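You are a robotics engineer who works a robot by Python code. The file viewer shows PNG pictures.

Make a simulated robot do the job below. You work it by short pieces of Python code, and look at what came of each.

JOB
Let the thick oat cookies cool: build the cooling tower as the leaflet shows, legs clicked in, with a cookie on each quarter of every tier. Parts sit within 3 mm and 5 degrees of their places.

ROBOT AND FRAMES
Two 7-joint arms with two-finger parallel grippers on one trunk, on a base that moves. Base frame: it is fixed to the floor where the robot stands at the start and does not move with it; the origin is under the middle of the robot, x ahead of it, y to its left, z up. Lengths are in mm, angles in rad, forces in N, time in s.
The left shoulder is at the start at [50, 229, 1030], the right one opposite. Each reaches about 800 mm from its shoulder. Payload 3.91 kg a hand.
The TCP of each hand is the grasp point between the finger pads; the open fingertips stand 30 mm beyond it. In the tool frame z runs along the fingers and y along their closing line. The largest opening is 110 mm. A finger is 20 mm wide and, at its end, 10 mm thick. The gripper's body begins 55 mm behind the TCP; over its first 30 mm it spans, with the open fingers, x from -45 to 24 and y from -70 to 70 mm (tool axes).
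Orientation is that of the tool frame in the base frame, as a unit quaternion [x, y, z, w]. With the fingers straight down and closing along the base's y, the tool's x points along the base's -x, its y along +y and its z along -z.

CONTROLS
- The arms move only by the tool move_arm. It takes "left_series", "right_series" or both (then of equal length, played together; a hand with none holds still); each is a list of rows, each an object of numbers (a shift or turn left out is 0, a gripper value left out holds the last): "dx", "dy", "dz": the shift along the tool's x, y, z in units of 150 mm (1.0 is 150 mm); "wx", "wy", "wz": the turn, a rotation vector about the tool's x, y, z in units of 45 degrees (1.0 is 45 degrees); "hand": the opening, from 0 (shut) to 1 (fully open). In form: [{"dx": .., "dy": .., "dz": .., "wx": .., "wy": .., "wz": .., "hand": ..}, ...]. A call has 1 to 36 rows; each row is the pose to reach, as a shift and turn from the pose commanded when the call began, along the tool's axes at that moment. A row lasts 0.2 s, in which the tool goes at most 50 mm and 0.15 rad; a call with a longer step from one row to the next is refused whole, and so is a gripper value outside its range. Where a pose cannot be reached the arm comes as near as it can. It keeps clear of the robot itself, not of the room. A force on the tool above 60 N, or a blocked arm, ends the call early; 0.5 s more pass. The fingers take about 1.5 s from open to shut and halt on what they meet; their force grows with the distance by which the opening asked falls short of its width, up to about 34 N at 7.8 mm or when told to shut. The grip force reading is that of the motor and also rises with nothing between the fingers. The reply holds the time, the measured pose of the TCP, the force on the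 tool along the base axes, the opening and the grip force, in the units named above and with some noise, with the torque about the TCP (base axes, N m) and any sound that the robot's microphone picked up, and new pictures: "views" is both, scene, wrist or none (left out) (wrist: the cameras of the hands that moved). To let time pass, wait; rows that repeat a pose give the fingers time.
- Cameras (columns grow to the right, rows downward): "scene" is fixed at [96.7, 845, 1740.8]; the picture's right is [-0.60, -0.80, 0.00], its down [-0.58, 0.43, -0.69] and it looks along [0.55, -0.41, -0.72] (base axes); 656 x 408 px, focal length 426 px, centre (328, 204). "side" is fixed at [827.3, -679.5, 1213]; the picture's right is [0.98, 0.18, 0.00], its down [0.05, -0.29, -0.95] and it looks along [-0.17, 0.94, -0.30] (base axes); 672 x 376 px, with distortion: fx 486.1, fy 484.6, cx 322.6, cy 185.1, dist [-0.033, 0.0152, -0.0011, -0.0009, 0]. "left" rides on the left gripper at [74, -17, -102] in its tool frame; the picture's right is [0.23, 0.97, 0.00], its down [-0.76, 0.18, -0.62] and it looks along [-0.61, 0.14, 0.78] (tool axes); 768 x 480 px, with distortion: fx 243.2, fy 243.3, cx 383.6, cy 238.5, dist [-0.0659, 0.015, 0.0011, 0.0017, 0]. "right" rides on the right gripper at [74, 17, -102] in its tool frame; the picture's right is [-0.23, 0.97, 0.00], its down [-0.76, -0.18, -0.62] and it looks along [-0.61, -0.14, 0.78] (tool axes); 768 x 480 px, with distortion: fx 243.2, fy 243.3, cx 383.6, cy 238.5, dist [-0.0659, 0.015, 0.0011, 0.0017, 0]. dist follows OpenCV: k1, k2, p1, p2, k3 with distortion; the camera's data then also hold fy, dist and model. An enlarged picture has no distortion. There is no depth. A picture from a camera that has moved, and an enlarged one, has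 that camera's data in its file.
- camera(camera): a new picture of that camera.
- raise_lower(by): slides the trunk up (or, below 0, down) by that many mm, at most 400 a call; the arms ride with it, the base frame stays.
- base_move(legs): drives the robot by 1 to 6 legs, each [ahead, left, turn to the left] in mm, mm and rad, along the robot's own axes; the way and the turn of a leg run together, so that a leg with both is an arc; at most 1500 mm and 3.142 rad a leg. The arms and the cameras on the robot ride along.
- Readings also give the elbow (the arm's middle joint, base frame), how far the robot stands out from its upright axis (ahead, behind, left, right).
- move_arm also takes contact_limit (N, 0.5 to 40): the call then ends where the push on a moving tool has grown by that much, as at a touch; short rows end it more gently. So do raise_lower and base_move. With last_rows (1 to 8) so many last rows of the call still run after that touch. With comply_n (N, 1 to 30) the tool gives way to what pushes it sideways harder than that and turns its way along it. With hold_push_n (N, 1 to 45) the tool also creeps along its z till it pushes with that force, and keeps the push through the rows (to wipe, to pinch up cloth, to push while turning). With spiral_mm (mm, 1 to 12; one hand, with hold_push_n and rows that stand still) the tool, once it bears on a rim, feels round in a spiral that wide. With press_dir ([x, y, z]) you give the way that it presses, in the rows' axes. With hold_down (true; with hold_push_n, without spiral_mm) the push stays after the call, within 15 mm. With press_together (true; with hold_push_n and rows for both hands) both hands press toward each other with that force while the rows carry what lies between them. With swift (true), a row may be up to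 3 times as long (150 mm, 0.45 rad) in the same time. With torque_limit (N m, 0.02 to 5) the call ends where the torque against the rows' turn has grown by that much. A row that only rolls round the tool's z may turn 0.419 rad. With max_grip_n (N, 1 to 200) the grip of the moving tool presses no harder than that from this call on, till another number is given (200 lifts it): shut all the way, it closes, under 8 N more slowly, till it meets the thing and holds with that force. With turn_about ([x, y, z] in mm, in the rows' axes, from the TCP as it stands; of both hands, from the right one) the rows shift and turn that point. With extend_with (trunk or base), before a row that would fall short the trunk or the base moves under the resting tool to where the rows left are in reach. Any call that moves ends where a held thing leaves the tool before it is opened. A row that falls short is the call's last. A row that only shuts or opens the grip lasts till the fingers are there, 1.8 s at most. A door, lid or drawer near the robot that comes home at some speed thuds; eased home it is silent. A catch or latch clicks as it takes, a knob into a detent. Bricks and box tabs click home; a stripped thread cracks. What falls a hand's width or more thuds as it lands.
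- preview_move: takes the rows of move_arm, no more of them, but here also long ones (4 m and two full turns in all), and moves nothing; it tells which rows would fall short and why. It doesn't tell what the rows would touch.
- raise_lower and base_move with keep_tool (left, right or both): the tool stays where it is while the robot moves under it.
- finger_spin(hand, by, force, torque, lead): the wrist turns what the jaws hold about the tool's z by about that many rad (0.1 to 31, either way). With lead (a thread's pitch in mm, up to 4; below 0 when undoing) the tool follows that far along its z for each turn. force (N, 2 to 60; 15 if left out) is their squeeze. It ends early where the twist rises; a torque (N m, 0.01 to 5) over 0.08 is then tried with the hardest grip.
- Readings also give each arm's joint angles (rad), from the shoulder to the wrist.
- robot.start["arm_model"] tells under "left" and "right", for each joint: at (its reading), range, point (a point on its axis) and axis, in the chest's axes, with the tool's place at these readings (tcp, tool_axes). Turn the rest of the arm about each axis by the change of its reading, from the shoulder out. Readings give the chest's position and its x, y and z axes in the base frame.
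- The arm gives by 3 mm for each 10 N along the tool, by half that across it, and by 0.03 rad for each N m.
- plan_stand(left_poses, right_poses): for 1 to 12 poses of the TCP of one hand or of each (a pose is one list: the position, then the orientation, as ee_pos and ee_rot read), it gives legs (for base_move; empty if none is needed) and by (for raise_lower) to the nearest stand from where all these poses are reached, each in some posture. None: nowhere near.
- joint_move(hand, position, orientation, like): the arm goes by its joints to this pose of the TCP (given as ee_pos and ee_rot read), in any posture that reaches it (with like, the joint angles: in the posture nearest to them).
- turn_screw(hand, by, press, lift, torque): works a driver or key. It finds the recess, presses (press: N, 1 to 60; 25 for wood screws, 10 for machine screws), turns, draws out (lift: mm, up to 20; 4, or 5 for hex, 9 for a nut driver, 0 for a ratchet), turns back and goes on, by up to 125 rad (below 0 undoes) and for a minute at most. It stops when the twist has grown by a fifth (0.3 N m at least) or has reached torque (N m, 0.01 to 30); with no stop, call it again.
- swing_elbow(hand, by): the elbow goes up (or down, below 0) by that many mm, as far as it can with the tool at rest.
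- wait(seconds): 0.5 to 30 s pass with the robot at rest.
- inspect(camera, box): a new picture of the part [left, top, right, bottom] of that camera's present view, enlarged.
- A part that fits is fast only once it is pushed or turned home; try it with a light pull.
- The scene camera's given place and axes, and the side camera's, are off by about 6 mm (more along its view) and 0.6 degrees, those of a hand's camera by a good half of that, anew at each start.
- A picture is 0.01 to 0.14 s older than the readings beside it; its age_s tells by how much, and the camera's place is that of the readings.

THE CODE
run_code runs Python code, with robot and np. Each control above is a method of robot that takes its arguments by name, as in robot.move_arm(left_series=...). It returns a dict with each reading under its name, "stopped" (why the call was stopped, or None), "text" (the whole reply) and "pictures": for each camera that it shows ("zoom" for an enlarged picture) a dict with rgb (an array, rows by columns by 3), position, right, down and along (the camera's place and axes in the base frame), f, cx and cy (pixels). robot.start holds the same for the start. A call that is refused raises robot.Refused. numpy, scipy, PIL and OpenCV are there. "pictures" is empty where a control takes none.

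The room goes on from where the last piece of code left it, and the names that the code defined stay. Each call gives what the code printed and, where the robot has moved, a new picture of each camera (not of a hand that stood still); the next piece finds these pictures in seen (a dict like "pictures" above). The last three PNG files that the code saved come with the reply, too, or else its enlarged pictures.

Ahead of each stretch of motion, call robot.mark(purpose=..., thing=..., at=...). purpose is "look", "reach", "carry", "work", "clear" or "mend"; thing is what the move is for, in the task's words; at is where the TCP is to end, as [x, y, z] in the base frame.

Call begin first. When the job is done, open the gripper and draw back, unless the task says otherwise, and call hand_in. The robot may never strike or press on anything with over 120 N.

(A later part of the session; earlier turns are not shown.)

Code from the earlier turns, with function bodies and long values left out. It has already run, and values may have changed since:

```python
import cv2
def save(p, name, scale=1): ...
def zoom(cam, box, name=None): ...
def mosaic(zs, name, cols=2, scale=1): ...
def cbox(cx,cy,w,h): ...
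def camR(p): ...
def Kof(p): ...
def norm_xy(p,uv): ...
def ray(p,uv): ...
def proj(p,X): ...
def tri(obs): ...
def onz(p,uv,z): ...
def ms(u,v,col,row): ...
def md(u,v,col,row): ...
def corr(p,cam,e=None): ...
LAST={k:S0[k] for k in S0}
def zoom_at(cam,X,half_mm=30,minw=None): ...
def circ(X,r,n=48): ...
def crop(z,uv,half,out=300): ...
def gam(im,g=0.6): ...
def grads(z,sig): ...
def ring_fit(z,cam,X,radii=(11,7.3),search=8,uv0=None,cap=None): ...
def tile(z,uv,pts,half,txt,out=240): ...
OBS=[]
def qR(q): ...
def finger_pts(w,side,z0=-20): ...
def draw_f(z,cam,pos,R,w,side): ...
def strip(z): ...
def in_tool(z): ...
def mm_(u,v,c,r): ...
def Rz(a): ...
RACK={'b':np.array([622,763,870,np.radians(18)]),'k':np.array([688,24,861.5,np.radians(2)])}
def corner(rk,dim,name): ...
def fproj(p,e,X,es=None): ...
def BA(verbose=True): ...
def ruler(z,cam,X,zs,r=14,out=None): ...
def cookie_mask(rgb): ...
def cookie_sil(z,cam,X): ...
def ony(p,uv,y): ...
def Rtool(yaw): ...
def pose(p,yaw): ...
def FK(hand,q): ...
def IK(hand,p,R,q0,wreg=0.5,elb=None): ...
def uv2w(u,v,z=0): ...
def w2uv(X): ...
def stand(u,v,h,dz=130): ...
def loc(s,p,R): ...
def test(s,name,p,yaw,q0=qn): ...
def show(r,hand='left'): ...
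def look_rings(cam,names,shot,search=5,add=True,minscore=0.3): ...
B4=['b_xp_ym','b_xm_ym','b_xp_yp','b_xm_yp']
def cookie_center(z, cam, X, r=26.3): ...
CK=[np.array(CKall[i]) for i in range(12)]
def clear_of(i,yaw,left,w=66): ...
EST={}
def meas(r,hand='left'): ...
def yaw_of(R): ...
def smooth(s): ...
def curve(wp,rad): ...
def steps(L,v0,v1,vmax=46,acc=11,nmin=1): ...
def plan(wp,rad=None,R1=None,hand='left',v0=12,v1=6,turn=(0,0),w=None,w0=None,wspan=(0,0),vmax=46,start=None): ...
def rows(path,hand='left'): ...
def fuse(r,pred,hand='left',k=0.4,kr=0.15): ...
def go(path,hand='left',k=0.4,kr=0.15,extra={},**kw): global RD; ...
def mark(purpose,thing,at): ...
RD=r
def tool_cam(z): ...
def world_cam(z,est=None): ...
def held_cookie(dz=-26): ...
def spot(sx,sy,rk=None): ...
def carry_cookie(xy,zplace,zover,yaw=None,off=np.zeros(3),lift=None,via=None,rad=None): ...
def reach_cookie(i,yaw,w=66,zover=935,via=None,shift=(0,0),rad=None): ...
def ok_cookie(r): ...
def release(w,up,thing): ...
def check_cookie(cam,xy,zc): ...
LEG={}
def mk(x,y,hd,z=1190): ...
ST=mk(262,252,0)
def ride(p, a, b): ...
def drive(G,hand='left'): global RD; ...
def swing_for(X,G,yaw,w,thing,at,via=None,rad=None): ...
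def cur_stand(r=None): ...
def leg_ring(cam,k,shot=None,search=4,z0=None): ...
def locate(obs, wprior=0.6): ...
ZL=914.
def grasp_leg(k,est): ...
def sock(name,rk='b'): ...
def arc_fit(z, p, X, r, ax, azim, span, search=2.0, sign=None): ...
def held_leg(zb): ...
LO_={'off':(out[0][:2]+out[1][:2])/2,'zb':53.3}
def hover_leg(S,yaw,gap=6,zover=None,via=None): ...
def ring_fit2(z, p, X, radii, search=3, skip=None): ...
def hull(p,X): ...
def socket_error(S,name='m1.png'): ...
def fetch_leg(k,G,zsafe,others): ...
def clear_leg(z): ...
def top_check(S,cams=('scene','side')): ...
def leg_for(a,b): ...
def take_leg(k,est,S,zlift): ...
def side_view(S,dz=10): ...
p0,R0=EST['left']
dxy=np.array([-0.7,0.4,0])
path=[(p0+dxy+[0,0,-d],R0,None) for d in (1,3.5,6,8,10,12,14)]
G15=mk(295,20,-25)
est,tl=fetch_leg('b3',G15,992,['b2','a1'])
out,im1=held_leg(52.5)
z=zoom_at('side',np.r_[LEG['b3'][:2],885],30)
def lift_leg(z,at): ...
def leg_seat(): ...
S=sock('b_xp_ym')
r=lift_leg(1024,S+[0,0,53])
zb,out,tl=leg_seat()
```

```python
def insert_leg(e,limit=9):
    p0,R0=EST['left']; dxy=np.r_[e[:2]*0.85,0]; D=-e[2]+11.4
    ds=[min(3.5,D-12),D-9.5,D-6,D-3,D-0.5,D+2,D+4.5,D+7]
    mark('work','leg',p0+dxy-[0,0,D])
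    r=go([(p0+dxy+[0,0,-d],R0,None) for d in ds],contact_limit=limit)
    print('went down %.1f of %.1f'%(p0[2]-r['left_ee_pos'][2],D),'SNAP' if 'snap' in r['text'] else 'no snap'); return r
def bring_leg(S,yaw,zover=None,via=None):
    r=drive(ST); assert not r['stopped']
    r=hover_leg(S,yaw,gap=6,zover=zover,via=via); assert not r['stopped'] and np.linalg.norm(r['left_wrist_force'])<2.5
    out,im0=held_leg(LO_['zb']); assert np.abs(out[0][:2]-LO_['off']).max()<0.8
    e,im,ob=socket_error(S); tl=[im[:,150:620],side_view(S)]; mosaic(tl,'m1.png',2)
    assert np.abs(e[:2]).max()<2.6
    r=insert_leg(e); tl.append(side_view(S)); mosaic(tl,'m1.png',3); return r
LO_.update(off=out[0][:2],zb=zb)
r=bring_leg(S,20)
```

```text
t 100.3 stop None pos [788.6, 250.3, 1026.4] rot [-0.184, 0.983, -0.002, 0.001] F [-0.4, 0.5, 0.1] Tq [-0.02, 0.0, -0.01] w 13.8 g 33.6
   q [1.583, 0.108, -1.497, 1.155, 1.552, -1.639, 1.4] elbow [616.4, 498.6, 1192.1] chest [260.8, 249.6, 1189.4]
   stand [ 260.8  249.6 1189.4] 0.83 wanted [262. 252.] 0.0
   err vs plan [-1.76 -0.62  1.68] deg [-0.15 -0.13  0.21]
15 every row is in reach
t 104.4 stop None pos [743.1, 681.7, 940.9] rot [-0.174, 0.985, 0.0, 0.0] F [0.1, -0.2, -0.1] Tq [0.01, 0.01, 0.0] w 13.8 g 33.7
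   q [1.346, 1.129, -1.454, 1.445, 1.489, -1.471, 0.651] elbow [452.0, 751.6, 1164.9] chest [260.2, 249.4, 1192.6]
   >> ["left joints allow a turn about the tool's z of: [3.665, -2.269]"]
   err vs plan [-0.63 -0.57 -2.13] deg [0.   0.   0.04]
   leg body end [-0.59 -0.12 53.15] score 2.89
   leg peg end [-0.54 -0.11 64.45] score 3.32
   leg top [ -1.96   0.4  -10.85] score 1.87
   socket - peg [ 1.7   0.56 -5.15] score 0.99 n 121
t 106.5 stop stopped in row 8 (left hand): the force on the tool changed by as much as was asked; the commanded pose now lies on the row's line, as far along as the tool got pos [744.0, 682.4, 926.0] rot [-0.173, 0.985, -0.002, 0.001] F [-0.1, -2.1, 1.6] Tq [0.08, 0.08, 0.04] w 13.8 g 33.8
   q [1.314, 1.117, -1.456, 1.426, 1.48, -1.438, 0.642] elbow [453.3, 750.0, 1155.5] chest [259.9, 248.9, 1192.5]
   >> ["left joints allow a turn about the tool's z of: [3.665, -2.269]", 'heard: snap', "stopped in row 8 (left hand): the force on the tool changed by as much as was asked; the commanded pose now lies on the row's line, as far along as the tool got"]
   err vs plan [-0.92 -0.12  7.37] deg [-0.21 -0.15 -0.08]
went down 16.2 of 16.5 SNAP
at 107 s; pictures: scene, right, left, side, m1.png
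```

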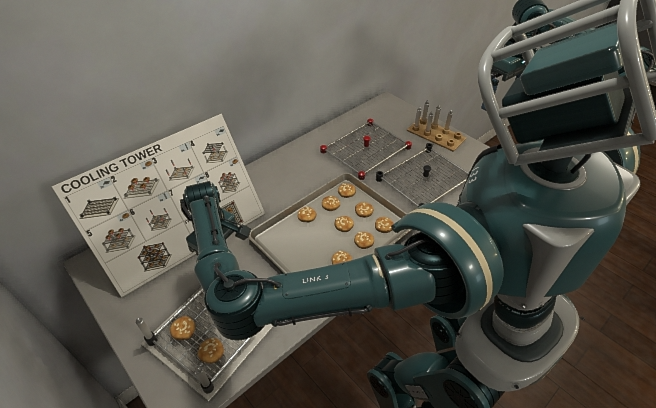

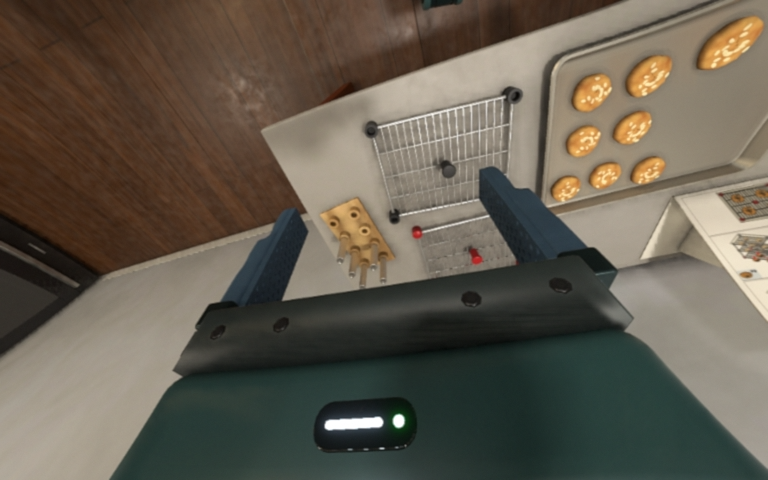

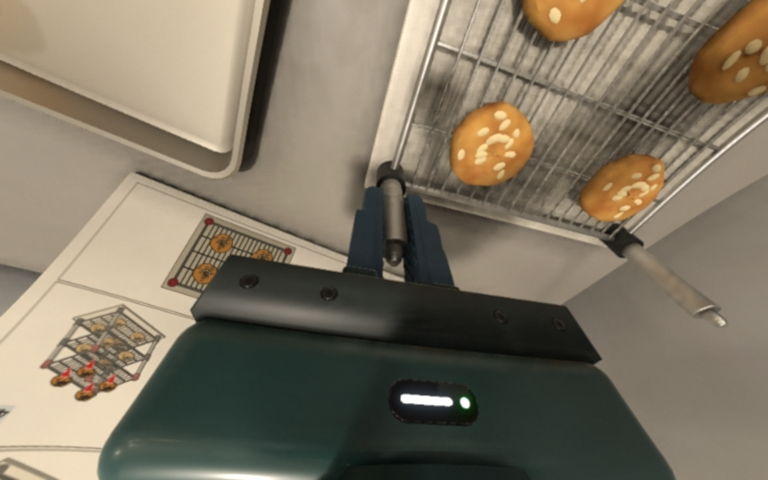

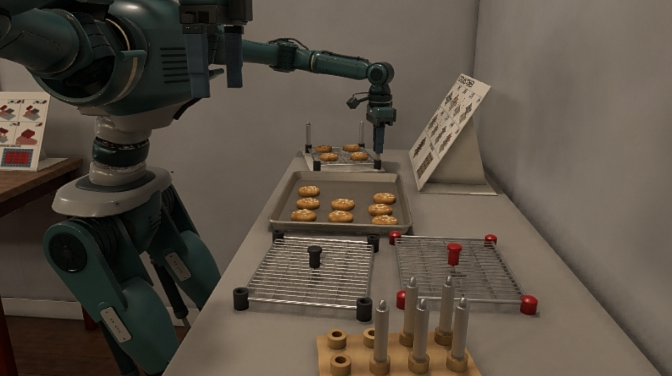

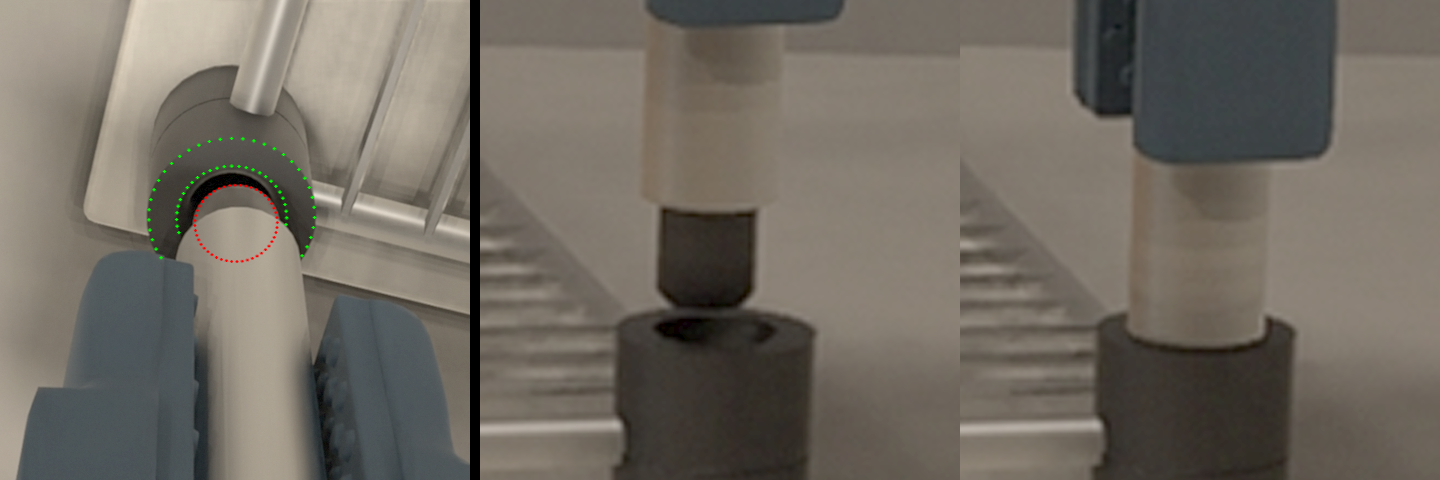

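```python
def fetch_leg(k,G,zsafe,others,clear=None):
    p0=EST['left'][0]; X=np.r_[LEG[k][:2],983]; t=ride(X,G,cur_stand())
    via=[p0+(t-p0)*f for f in (0.15,0.6)]
    via[0][2]=zsafe+8; via[1][2]=zsafe+8 if clear is None else clear
    r=swing_for(X,G,-5,34,'leg',np.r_[LEG[k][:2],ZL],via=via); assert not r['stopped']
    r=drive(G); assert not r['stopped']
    LAST['left']=robot.camera(camera='left')['pictures']['left']
    obs=[];tl=[]
    for kk in [k]+others:
        X=LEG[kk]+[0,0,.5]; z=zoom_at('left',X,20); uv,s,sc_,pts=ring_fit(z,'left',X,(7.4,),search=4); p=corr(z,'left')
        print('  ',kk,(onz(p,uv,X[2])-X)[:2],'scale %.3f score %.2f'%(s,sc_))
        tl.append(tile(z,uv,pts,14*z['f']/np.dot(X-p['position'],p['along']),kk))
        if sc_>0.33 and abs(s-1)<0.04: obs.append((z,uv,X))
        else: assert kk!=k
    est=locate(obs); assert np.linalg.norm(est[0]-EST['left'][0])<3.5
    return est,tl
def take_leg(k,est,S,zlift):
    r=grasp_leg(k,est); assert not r['stopped'] and 12<r['left_width']<15.5 and np.linalg.norm(r['left_wrist_force'])<6
    r=lift_leg(zlift,S+[0,0,53]); assert not r['stopped'] and 12<r['left_width']<15.5
    zb,out,tl=leg_seat(); LO_.update(off=out[0][:2],zb=zb); return tl
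r=clear_leg(990)
est,tl=fetch_leg('a1',G15,990,['a0','b2','b1'])
S=sock('b_xm_ym')
tl2=take_leg('a1',est,S,1024); mosaic(tl2+tl,'m1.png',6)
```

```text
t 109.4 stop None pos [744.9, 682.1, 989.5] rot [-0.173, 0.985, -0.001, 0.001] F [0.0, -0.2, 0.0] Tq [0.0, 0.02, -0.01] w 29.9 g 0.0
   q [1.41, 1.131, -1.393, 1.456, 1.501, -1.593, 0.651] elbow [453.0, 753.8, 1171.7] chest [260.2, 249.4, 1192.6]
   >> ["left joints allow a turn about the tool's z of: [3.665, -2.269]"]
   err vs plan [ 0.9 -0.3 -0.5] deg [-0.06 -0.11 -0.07]
11 every row is in reach
t 111.9 stop None pos [829.1, 335.7, 982.3] rot [-0.182, 0.983, 0.001, -0.001] F [-0.7, -0.6, 0.8] Tq [0.0, -0.03, 0.02] w 33.7 g 0.0
   q [1.459, 0.253, -1.442, 1.098, 1.428, -1.613, 1.189] elbow [612.9, 541.1, 1161.8] chest [260.3, 249.3, 1194.9]
   >> ["left joints allow a turn about the tool's z of: [4.189, -1.745]"]
   err vs plan [ 1.74 -1.4  -0.7 ] deg [0.09 0.13 0.19]
t 114.5 stop None pos [842.8, -154.0, 982.2] rot [0.046, 0.999, 0.001, 0.0] F [-0.4, 0.0, -0.3] Tq [-0.03, 0.01, 0.02] w 33.7 g 0.1
   q [1.459, 0.255, -1.442, 1.101, 1.428, -1.613, 1.189] elbow [739.6, 125.3, 1162.3] chest [296.1, 19.0, 1194.7]
   stand [ 296.1   19.  1194.7] -25.46 wanted [295.  20.] -25.0
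   err vs plan [-1.01 -0.37 -0.59] deg [ 0.09 -0.02  0.16]
   a1 [-1.61 -0.71] scale 0.977 score 0.49
   a0 [-2.81 -0.87] scale 1.015 score 0.51
   b2 [-1.92 -0.32] scale 1.005 score 0.66
   b1 [-2.73 -0.02] scale 1.017 score 0.44
   located [ 843.03 -155.84  982.87] shift from estimate [-0.08 -1.95  0.49] res [ 0.08 -0.47 -0.01  0.27  0.04  0.01 -0.35  0.38] yaw -5.36 tilt [-0.01  0.04]
t 117.2 stop None pos [843.3, -147.2, 912.1] rot [0.046, 0.999, 0.001, 0.0] F [0.8, 0.0, 0.2] Tq [-0.02, -0.01, 0.0] w 13.8 g 34.1
   q [1.342, 0.265, -1.47, 1.087, 1.356, -1.506, 1.171] elbow [733.5, 131.3, 1129.5] chest [296.9, 18.2, 1194.5]
   >> ["left joints allow a turn about the tool's z of: [4.189, -1.92]"]
   err vs plan [-0.54  0.55 -1.9 ] deg [ 0.11 -0.01  0.09]
t 119.2 stop None pos [842.4, -146.9, 1024.1] rot [0.046, 0.999, 0.001, -0.001] F [0.2, 0.6, -0.1] Tq [0.0, 0.01, 0.0] w 13.8 g 33.9
   q [1.518, 0.281, -1.4, 1.138, 1.459, -1.695, 1.199] elbow [742.9, 131.5, 1180.3] chest [295.3, 17.9, 1191.8]
   >> ["left joints allow a turn about the tool's z of: [4.189, -1.745]"]
   err vs plan [-1.22  0.63  0.1 ] deg [0.1  0.11 0.07]
   side view: zb 52.2, x offset -0.0, score 5.72
   leg body end [ 0.82 -0.21 52.19] score 2.20
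   leg peg end [-1.8   0.62 63.49] score 1.87
   leg top [  0.07   0.17 -11.81] score 1.88
at 119 s; pictures: scene, right, left, side, m1.png
```

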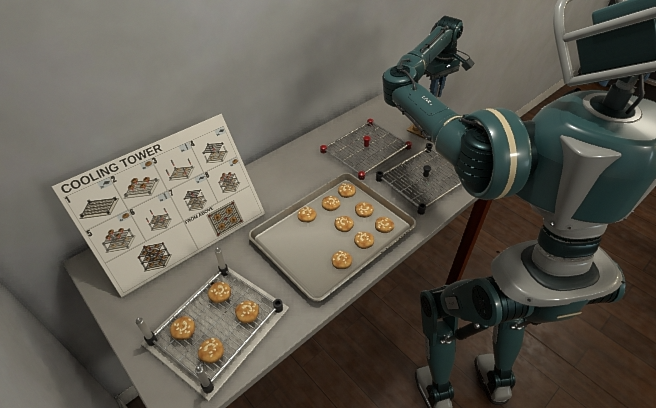

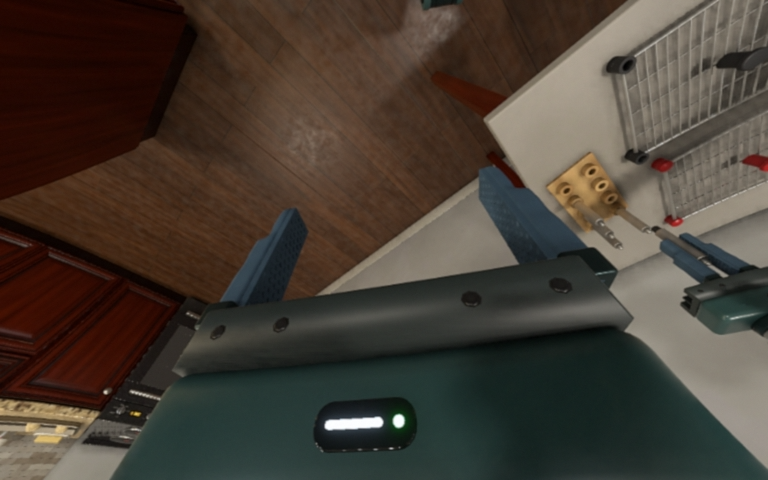

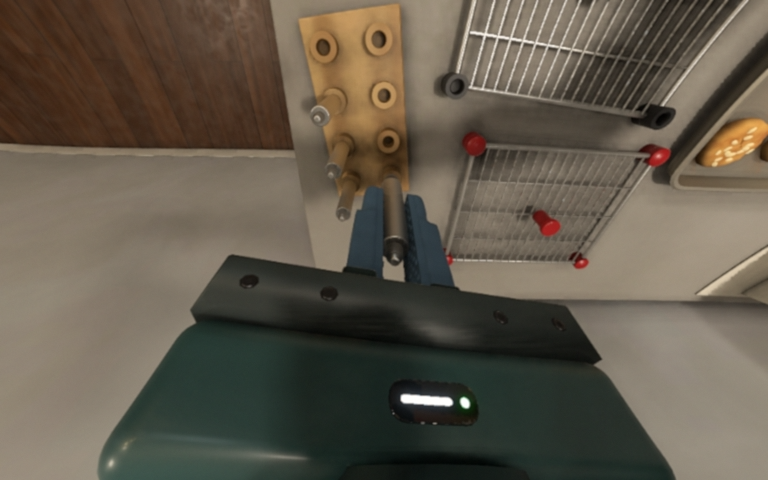

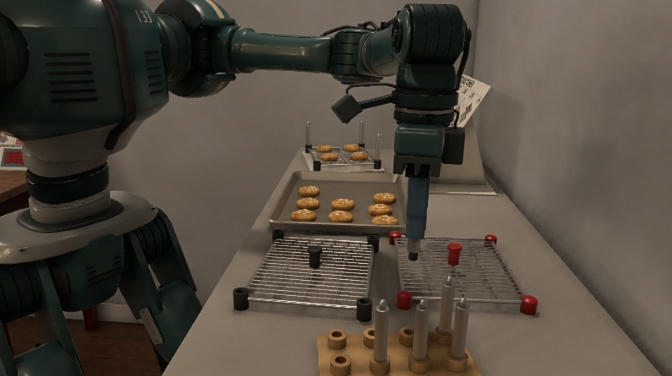

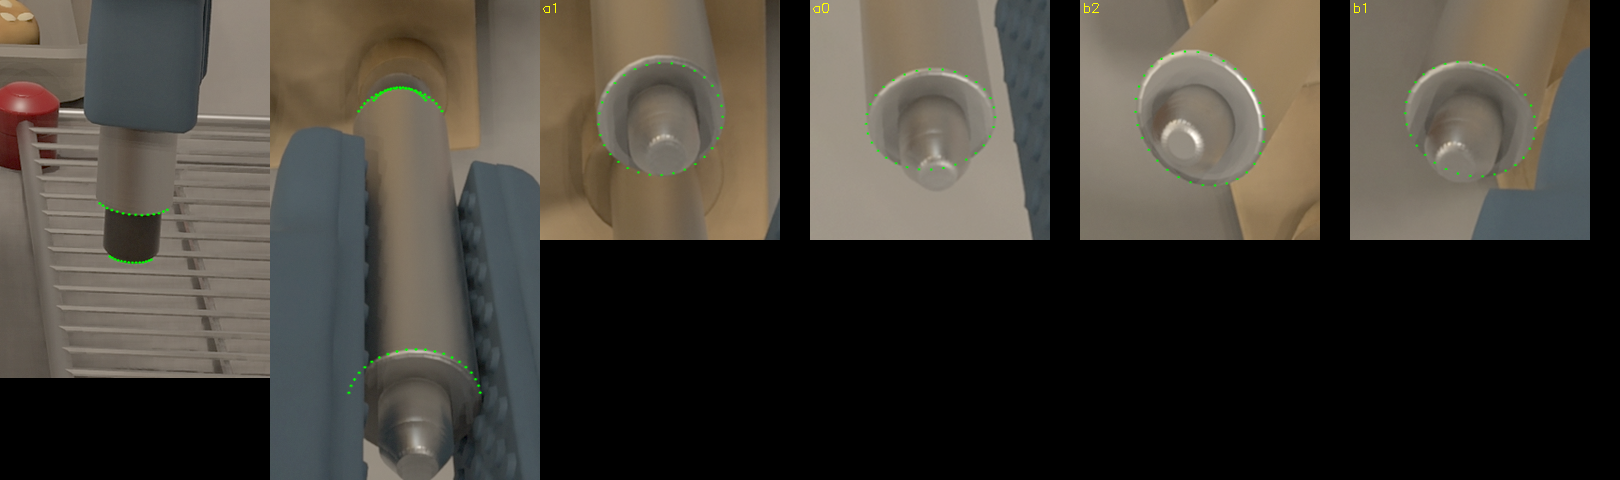

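```python
LO_['off']=np.array([0.6,-0.15])
r=bring_leg(S,15)
```

```text
t 121.9 stop None pos [824.1, 349.0, 1024.7] rot [-0.183, 0.983, 0.002, -0.002] F [0.4, 0.0, -0.3] Tq [0.04, -0.01, 0.0] w 13.8 g 33.9
   q [1.517, 0.283, -1.4, 1.143, 1.459, -1.695, 1.201] elbow [609.6, 557.0, 1184.3] chest [261.4, 255.4, 1192.1]
   stand [ 261.4  255.4 1192.1] 0.75 wanted [262. 252.] 0.0
   err vs plan [-1.86 -0.38  0.67] deg [0.16 0.24 0.19]
13 every row is in reach
t 125.7 stop None pos [578.9, 628.4, 940.9] rot [-0.134, 0.991, 0.001, 0.0] F [0.1, 0.2, 0.1] Tq [-0.03, 0.02, 0.01] w 13.8 g 33.8
   q [1.152, 1.531, -1.386, 2.197, 1.419, -1.393, 0.932] elbow [333.4, 794.7, 1186.9] chest [260.5, 256.4, 1197.0]
   >> ["left joints allow a turn about the tool's z of: [3.84, -1.92]"]
   err vs plan [ 1.6  -0.   -1.17] deg [0.11 0.01 0.4 ]
   leg body end [ 0.84 -0.17 52.19] score 2.90
   leg peg end [ 0.83 -0.17 63.49] score 3.26
   leg top [  0.06   0.15 -11.81] score 1.87
   socket - peg [-0.13  0.02 -5.53] score 1.11 n 126
t 127.9 stop stopped in row 8 (left hand): the force on the tool changed by as much as was asked; the commanded pose now lies on the row's line, as far along as the tool got pos [578.0, 628.8, 924.8] rot [-0.129, 0.992, 0.0, 0.0] F [0.2, -0.4, 0.1] Tq [0.01, -0.01, 0.01] w 13.8 g 34.6
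   q [1.117, 1.52, -1.403, 2.187, 1.384, -1.353, 0.93] elbow [337.5, 795.4, 1183.4] chest [260.5, 256.4, 1196.9]
   >> ["left joints allow a turn about the tool's z of: [3.84, -1.92]", 'heard: snap', "stopped in row 8 (left hand): the force on the tool changed by as much as was asked; the commanded pose now lies on the row's line, as far along as the tool got"]
   err vs plan [0.17 0.38 7.13] deg [-0.02 -0.   -0.24]
went down 16.8 of 16.9 SNAP
at 128 s; pictures: scene, right, left, side, m1.png
```

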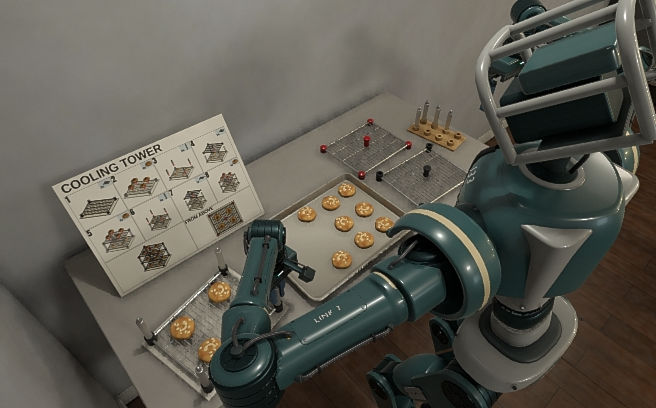

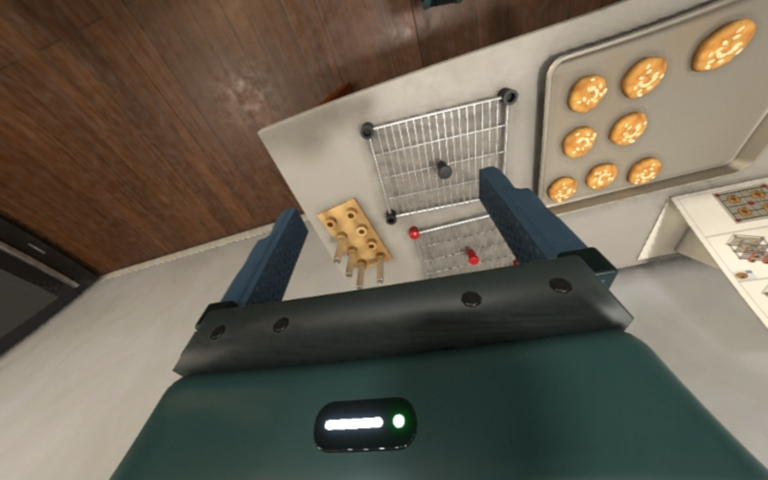

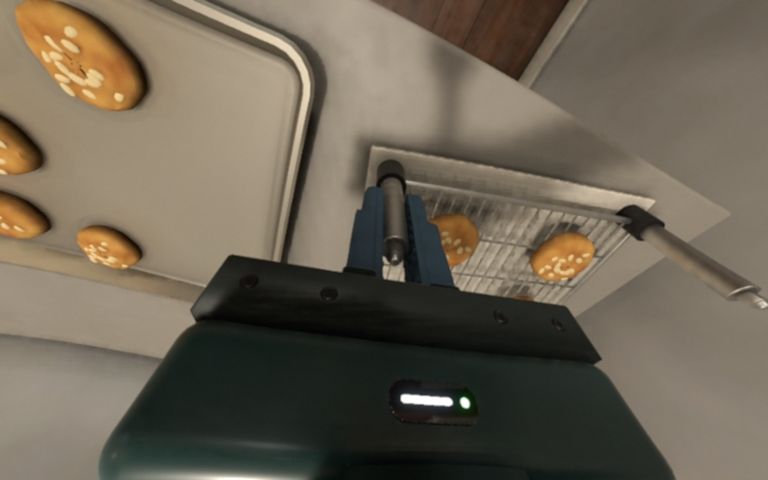

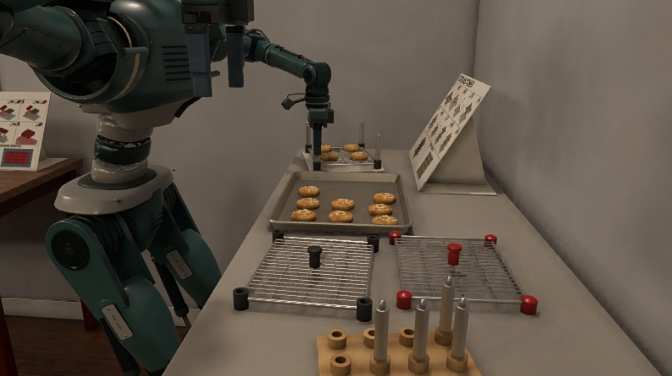

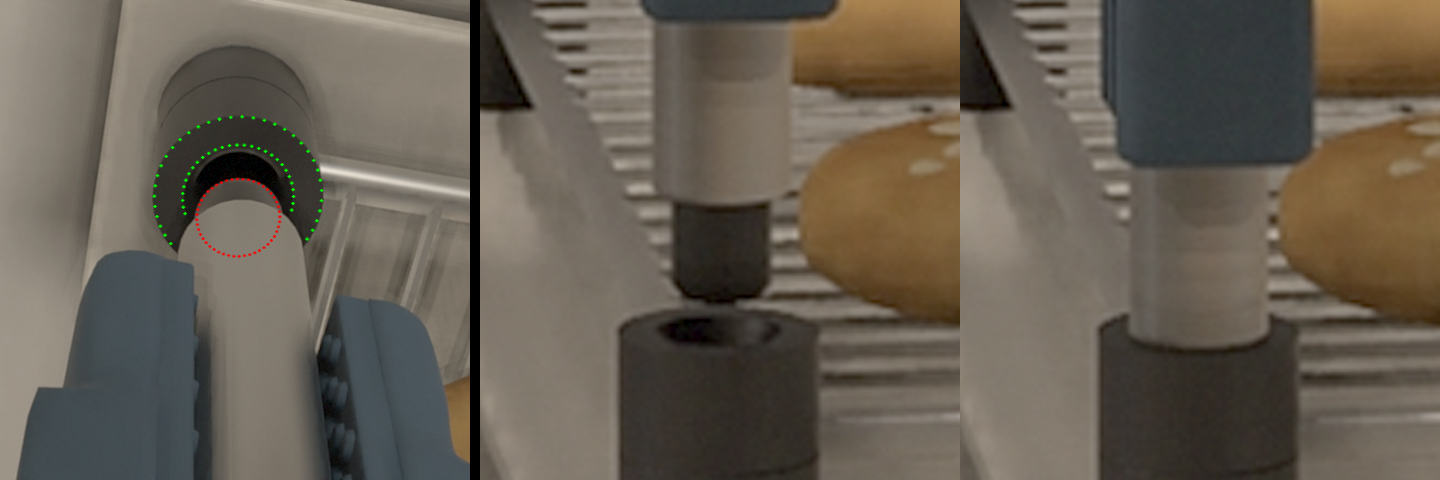

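```python
GK=mk(250,170,-9)
qc=np.array(RD['left_joint angles'])
KN=np.r_[RACK['k'][:2],886.8]
test(GK,'knob',np.r_[KN[:2],896],np.radians(39.5),qc)
test(GK,'over',np.r_[RACK['b'][:2],1025],np.radians(56),qc)
for i in (8,6,4,5): test(GK,f'cookie{i}',np.r_[CK[i][:2],875],np.radians(15),qc)
for s in [(1,1),(-1,1),(-1,-1)]: test(GK,f'spot{s}',np.r_[spot(*s),1035],np.radians(25),qc)
r=clear_leg(988)
p0=EST['left'][0]; X=np.r_[KN[:2],945]; t=ride(X,GK,cur_stand()); v=p0+(t-p0)*0.2; v[2]=996
r=swing_for(X,GK,39.5,44,'black tier',np.r_[KN[:2],896],via=[v]); assert not r['stopped']
r=drive(GK)
```

```text
knob       d= 513 dir= -37 err=0.0 q=[ 1.24 -0.04 -1.46  1.22  1.22 -1.57  2.08] margin=0.36 elbow=[ 620.  311. 1093.]
over       d= 473 dir=  61 err=0.0 q=[ 1.25  1.81 -1.27  1.5   1.65 -1.57  0.83] margin=0.44 elbow=[ 332.  698. 1213.]
cookie8    d= 264 dir=  17 err=0.0 q=[ 1.02  1.37 -1.47  2.28  1.19 -1.31  1.37] margin=0.24 elbow=[ 452.  673. 1149.]
cookie6    d= 446 dir=  11 err=0.0 q=[ 1.19  0.94 -1.42  1.55  1.35 -1.41  1.03] margin=0.60 elbow=[ 555.  596. 1118.]
cookie4    d= 359 dir=   1 err=0.0 q=[ 1.13  0.96 -1.44  1.93  1.25 -1.44  1.39] margin=0.57 elbow=[ 547.  601. 1110.]
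cookie5    d= 283 dir=  -2 err=0.0 q=[ 1.05  1.04 -1.45  2.21  1.16 -1.46  1.6 ] margin=0.30 elbow=[ 525.  619. 1106.]
spot(1, 1) d= 542 dir=  63 err=0.0 q=[ 1.29  1.64 -1.2   1.09  1.54 -1.66  0.04] margin=0.34 elbow=[ 383.  695. 1198.]
spot(-1, 1) d= 474 dir=  70 err=0.0 q=[ 1.28  1.97 -1.31  1.49  1.68 -1.57  0.13] margin=0.44 elbow=[ 287.  693. 1224.]
spot(-1, -1) d= 406 dir=  58 err=0.0 q=[ 1.27  1.92 -1.26  1.81  1.68 -1.57  0.5 ] margin=0.43 elbow=[ 301.  695. 1222.]
t 130.3 stop None pos [573.9, 628.9, 987.2] rot [-0.129, 0.992, 0.0, 0.0] F [0.0, -0.6, -0.1] Tq [-0.03, 0.02, 0.0] w 29.7 g 0.0
   q [1.211, 1.562, -1.281, 2.232, 1.525, -1.517, 0.916] elbow [326.2, 797.8, 1194.5] chest [260.4, 256.5, 1197.0]
   >> ["left joints allow a turn about the tool's z of: [3.84, -2.094]"]
   err vs plan [-4.1  0.1 -0.8] deg [-0.01 -0.   -0.21]
14 every row is in reach
t 133.6 stop None pos [725.7, 183.6, 943.8] rot [-0.415, 0.91, 0.0, 0.002] F [0.6, 0.4, -0.5] Tq [0.01, 0.01, 0.0] w 43.7 g 0.1
   q [1.309, -0.038, -1.41, 1.237, 1.265, -1.642, 2.086] elbow [606.6, 457.2, 1119.0] chest [260.8, 257.5, 1196.3]
   >> ["left joints allow a turn about the tool's z of: [5.061, -0.873]"]
   err vs plan [ 5.    0.71 -1.2 ] deg [ 0.1  -0.21 -0.24]
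t 135.1 stop None pos [695.1, 14.7, 944.1] rot [-0.332, 0.943, 0.001, 0.002] F [-0.5, 0.1, -0.3] Tq [0.04, 0.0, 0.03] w 43.7 g 0.0
   q [1.309, -0.037, -1.412, 1.239, 1.264, -1.641, 2.087] elbow [627.6, 305.4, 1120.3] chest [250.5, 168.4, 1196.3]
   stand [ 250.5  168.4 1196.3] -9.43 wanted [250. 170.] -9.0
   err vs plan [0.12 1.32 0.3 ] deg [ 0.18 -0.14 -0.25]
at 135 s; pictures: scene, right, left, side
```

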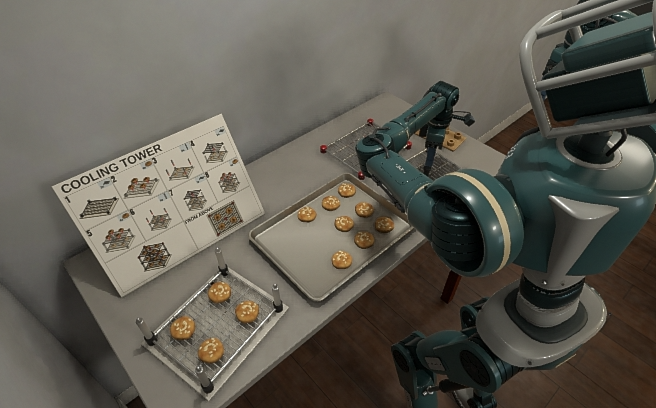

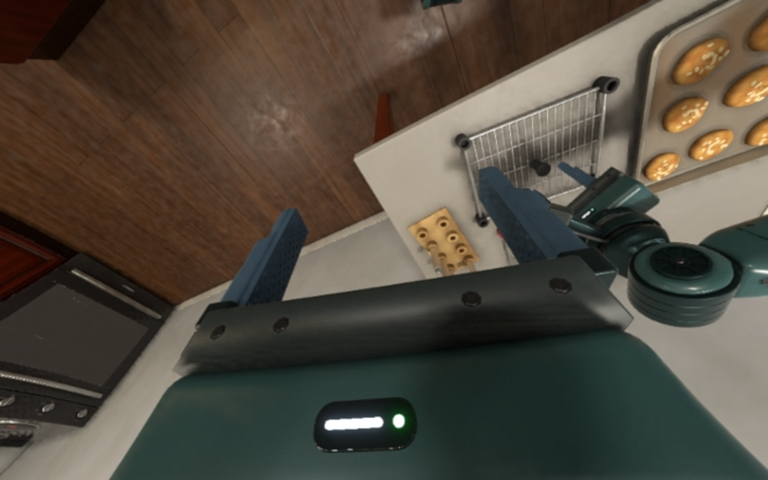

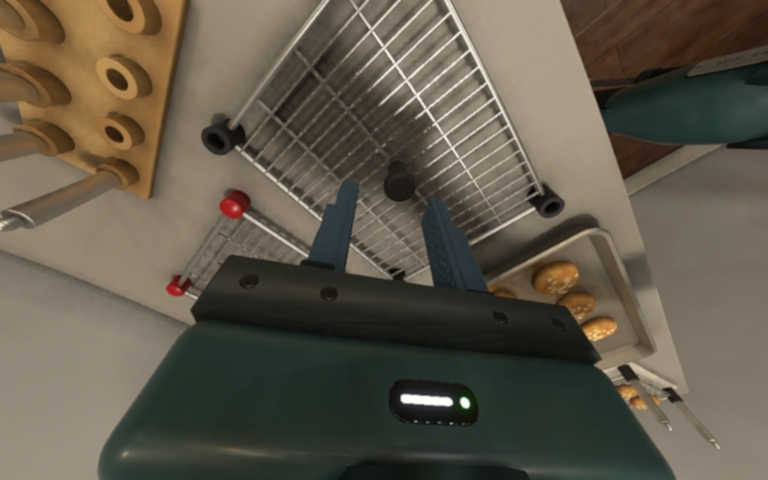

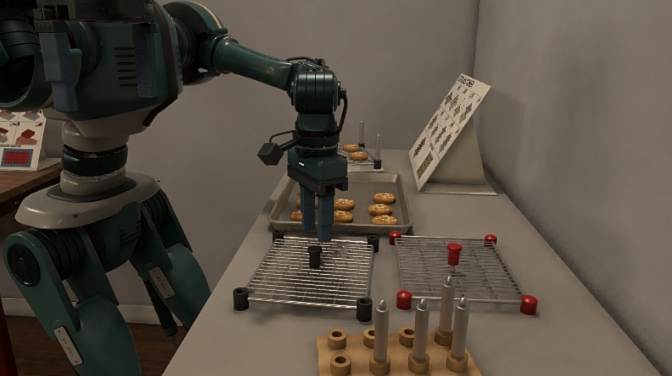

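```python
LAST.update(seen)
def tip_obs(cam,X):
    # X: middle of the leg's shoulder; the tip's small face is 11 mm above it
    z=zoom_at(cam,X,20); p=corr(z,cam); d=np.dot(X-p['position'],p['along']); uv0=proj(p,X)[0]
    pts=np.vstack([proj(p,circ(X,7.4,40)),proj(p,circ(X+[0,0,11],2.2,20)),proj(p,circ(X-[0,0,64],7.5,40))])
    return tile(z,proj(p,X-[0,0,4])[0],pts,20*z['f']/d,cam,400)
tl=[tip_obs(cam,sock(k)+[0,0,64.5]) for cam in('scene',) for k in B4]+[tip_obs('side',sock(k)+[0,0,64.5]) for k in('b_xp_ym','b_xp_yp')]
obs=[]
for k in ('k_xp_ym','k_xm_yp'):
    X=sock(k,'k'); z=zoom_at('left',X); uv,s,sc_,pts=ring_fit(z,'left',X,(10.7,7.1),search=5); obs.append((z,uv,X)); print(k,s,sc_)
    tl.append(tile(z,uv,pts,20*z['f']/np.dot(X-z['position'],z['along']),k,400))
    OBS.append(dict(cam='left',k=k,p=strip(z),uv=uv,shot=9))
mosaic(tl,'m1.png',4)
BA()
est=locate([(z,uv,sock(k,'k')) for (z,uv,X),k in zip(obs,('k_xp_ym','k_xm_yp'))])
```

```text
k_xp_ym 1.0088919905911204 0.6587951024917049
k_xm_yp 1.0082107869154235 0.8095235260153687
scene [-1.92  2.26 -0.86] [0.21 0.28 0.01] sd [1.07 0.97 0.67]
side [ 2.55  0.56 -0.32] [ 0.16  0.2  -0.08] sd [0.9  0.69 1.12]
left [-4.5  -1.15 -3.16] [ 0.07 -0.3   0.25] sd [0.29 0.32 0.38]
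right [-2.57 -2.13  1.81] [-0.06  0.13 -0.01] sd [0.69 0.74 0.58]
b [625.91 761.81 872.64] 17.92831305300181 sd [0.36 0.37 0.44]
k [690.78  19.66 864.68] 1.5450585691469114 sd [0.45 0.44 0.45]
dim [176.1  224.05] cost 31.279878086463086 244
a3 [ 756.06 -168.53  927.21] sd [0.61 0.64 0.74]
b3 [ 767.82 -217.02  927.1 ] sd [0.65 0.63 0.72]
a2 [ 799.37 -158.25  927.35] sd [0.66 0.63 0.72]
a1 [ 843.52 -147.6   927.16] sd [0.72 0.63 0.72]
   located [694.25  13.45 944.62] shift from estimate [-0.81 -0.85  0.61] res [-0.16 -0.12  0.09  0.09] yaw 38.83 tilt [0.11 0.05]
at 135 s; pictures: m1.png
```

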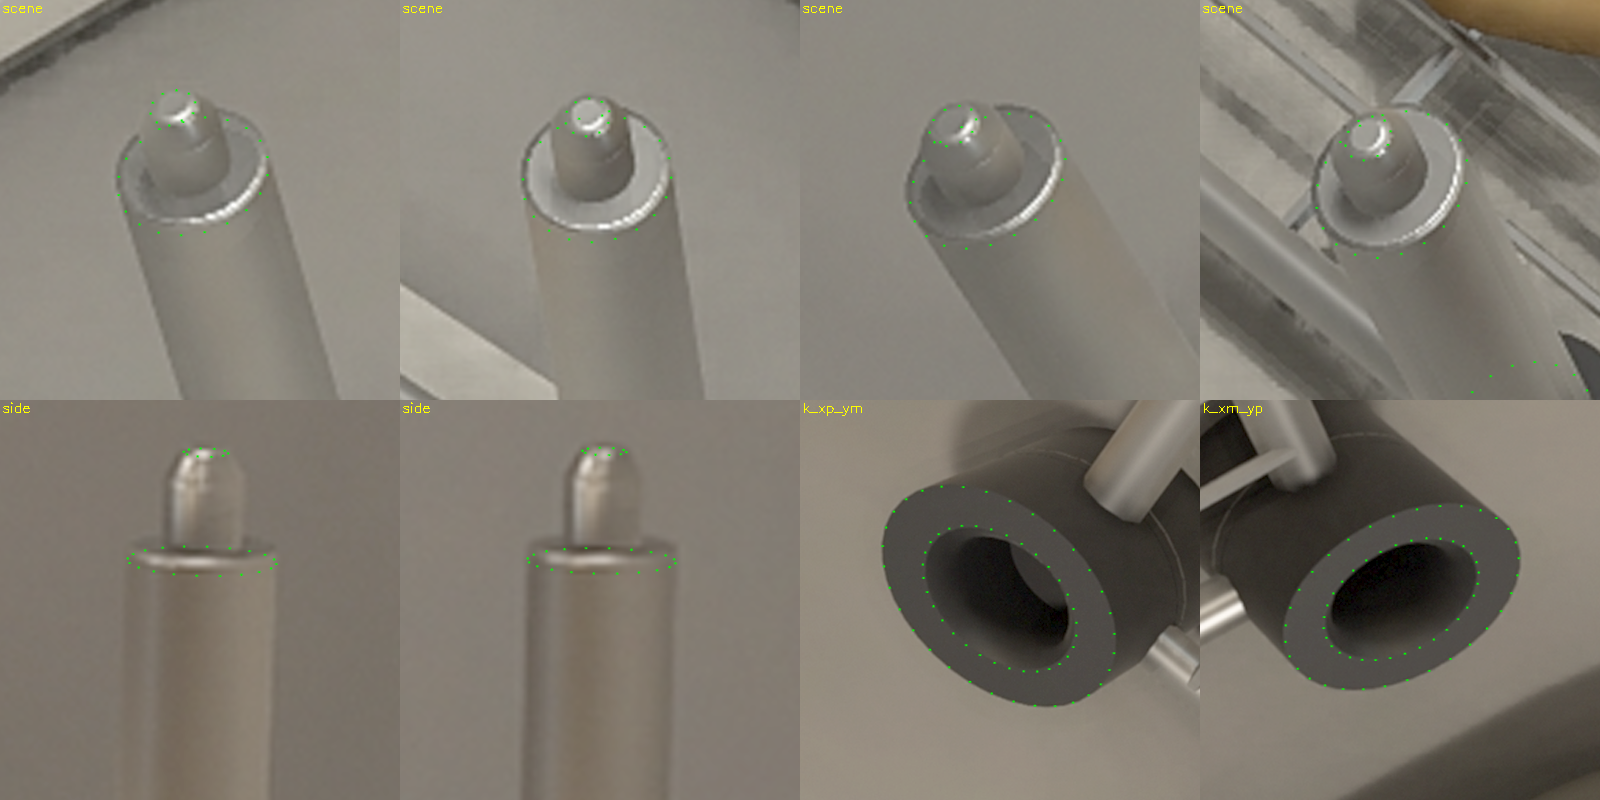

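```python
def grasp_knob(xy,est,thing,z=896.):
    EST['left']=est; p0=est[0]; t=np.r_[xy,z]; R1=Rtool(yaw_of(est[1]))
    path=plan([np.r_[t[:2],p0[2]-20],t],[(10,14)],R1,v0=10,v1=4,vmax=20,turn=(0,20))
    mark('reach',thing,t); return go(path+[(t,R1,0)],max_grip_n=200)
r=grasp_knob(RACK['k'][:2],est,'black tier')
LAST['left']=robot.camera(camera='left')['pictures']['left']
def tier_in_hand(zdrop,guess=None):
    # the two side corners of the held black tier, in tool axes
    p,R=EST['left']; out=[];tl=[]
    for i,k in enumerate(('k_xp_ym','k_xm_yp')):
        Xt=R.T@(sock(k,'k')-p) if guess is None else guess[i]
        Xw=p+R@Xt; z=world_cam(zoom_at('left',Xw)); uv,s,sc_,pts=ring_fit(z,'left',Xw,(10.7,7.1),search=5)
        pc=corr(z,'left'); o,d=ray(pc,uv); out.append((R.T@(o-p),R.T@d)); tl.append(tile(z,uv,pts,20*z['f']/np.dot(Xw-pc['position'],pc['along']),k+' %.3f'%s))
    f=lambda zz:[o+d*(zz-o[2])/d[2] for o,d in out]
    a,b=f(10),f(40); la,lb=np.linalg.norm(a[0]-a[1]),np.linalg.norm(b[0]-b[1]); zz=10+30*(np.hypot(176,224)-la)/(lb-la)
    c=f(zz); mid=(c[0]+c[1])/2; ang=np.degrees(np.arctan2((c[1]-c[0])[0],(c[1]-c[0])[1]))
    print('   tier in hand: corners',c,'middle',mid,'angle %.2f'%ang); return c,tl
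c0,tl=tier_in_hand(31); mosaic(tl,'m1.png',2)
```

```text
t 137.1 stop None pos [690.3, 20.2, 895.8] rot [-0.332, 0.943, 0.001, 0.002] F [0.1, 0.2, 0.0] Tq [-0.01, -0.07, -0.03] w 22.8 g 34.5
   q [1.225, -0.023, -1.454, 1.23, 1.201, -1.569, 2.075] elbow [621.0, 311.0, 1093.1] chest [249.2, 168.7, 1195.9]
   >> ["left joints allow a turn about the tool's z of: [5.061, -1.396]"]
   err vs plan [-0.48  0.54 -0.2 ] deg [ 0.18 -0.18 -0.04]
   tier in hand: corners [array([  -3.93, -142.13,   31.78]), array([  0.71, 142.7 ,  31.78])] middle [-1.61  0.28 31.78] angle 0.93
at 137 s; pictures: scene, left, side, m1.png
```

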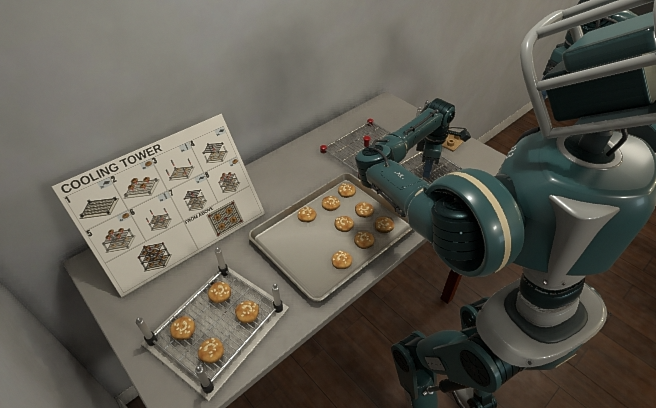

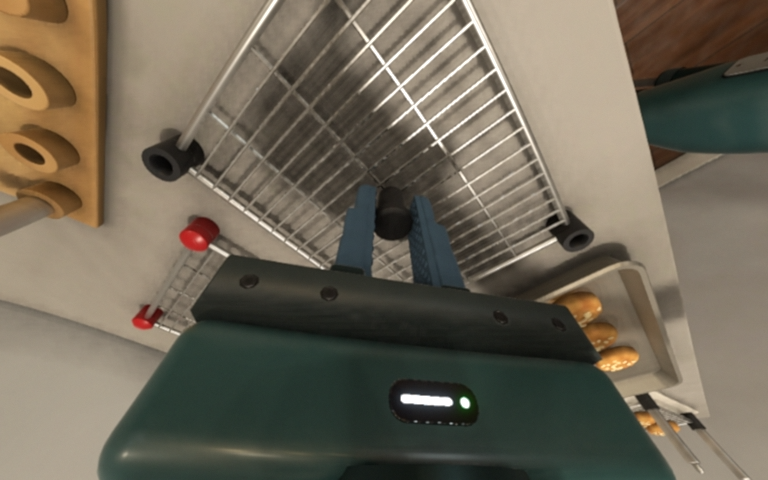

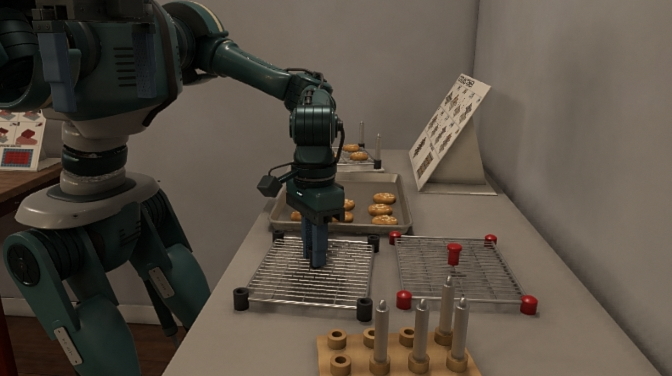

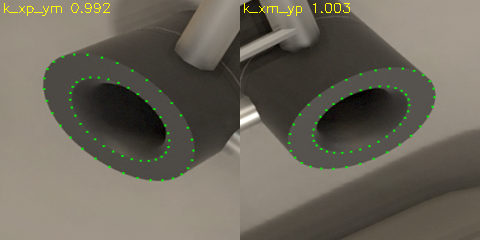

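```python
def tier_target(c,rk,ztop):
    mid=(c[0]+c[1])/2; d=c[1]-c[0]; ang=np.arctan2(d[0],d[1])
    yaw=rk[3]+np.arctan2(224,-176)-np.pi/2-ang; R1=Rtool(yaw)
    return np.r_[rk[:2],ztop]-R1@mid,R1
tp,R1=tier_target(c0,RACK['b'],RACK['b'][2]+65.5+25.7); print(tp,np.degrees(yaw_of(R1)))
p0=EST['left'][0]; t=tp+[0,0,10.5+13]
path=plan([np.r_[p0[:2],1045],np.r_[t[:2],1047],t],[(95,160),(90,22)],R1,v0=5,v1=3,turn=(70,60),vmax=40)
pv=robot.preview_move(left_series=rows(path))['text']; print(len(path),pv); assert 'every row' in pv
mark('carry','black tier',tp)
r=go(path)
LAST['left']=robot.camera(camera='left')['pictures']['left']
c1,tl=tier_in_hand(31,c0)
LAST['side']=robot.camera(camera='side')['pictures']['side'];LAST['scene']=robot.camera(camera='scene')['pictures']['scene']
z=zoom_at('side',np.r_[RACK['b'][:2],950],60); mosaic([gam(z['rgb'])],'m1.png',1,2)
```

```text
[625.22 760.32 995.62] 55.15265236329588
26 every row is in reach
t 143.4 stop None pos [625.7, 759.8, 1019.3] rot [-0.463, 0.886, 0.001, 0.0] F [-0.7, -0.5, -1.3] Tq [0.0, 0.0, 0.01] w 22.8 g 33.8
   q [1.278, 1.822, -1.328, 1.497, 1.644, -1.534, 0.81] elbow [331.3, 695.7, 1218.1] chest [249.8, 168.3, 1197.8]
   >> ["left joints allow a turn about the tool's z of: [3.665, -2.094]"]
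   err vs plan [ 0.48 -0.52  0.18] deg [0.1  0.05 0.03]
   tier in hand: corners [array([  -3.89, -142.09,   31.78]), array([  0.67, 142.74,  31.78])] middle [-1.61  0.33 31.78] angle 0.92
at 143 s; pictures: scene, left, side, m1.png
```

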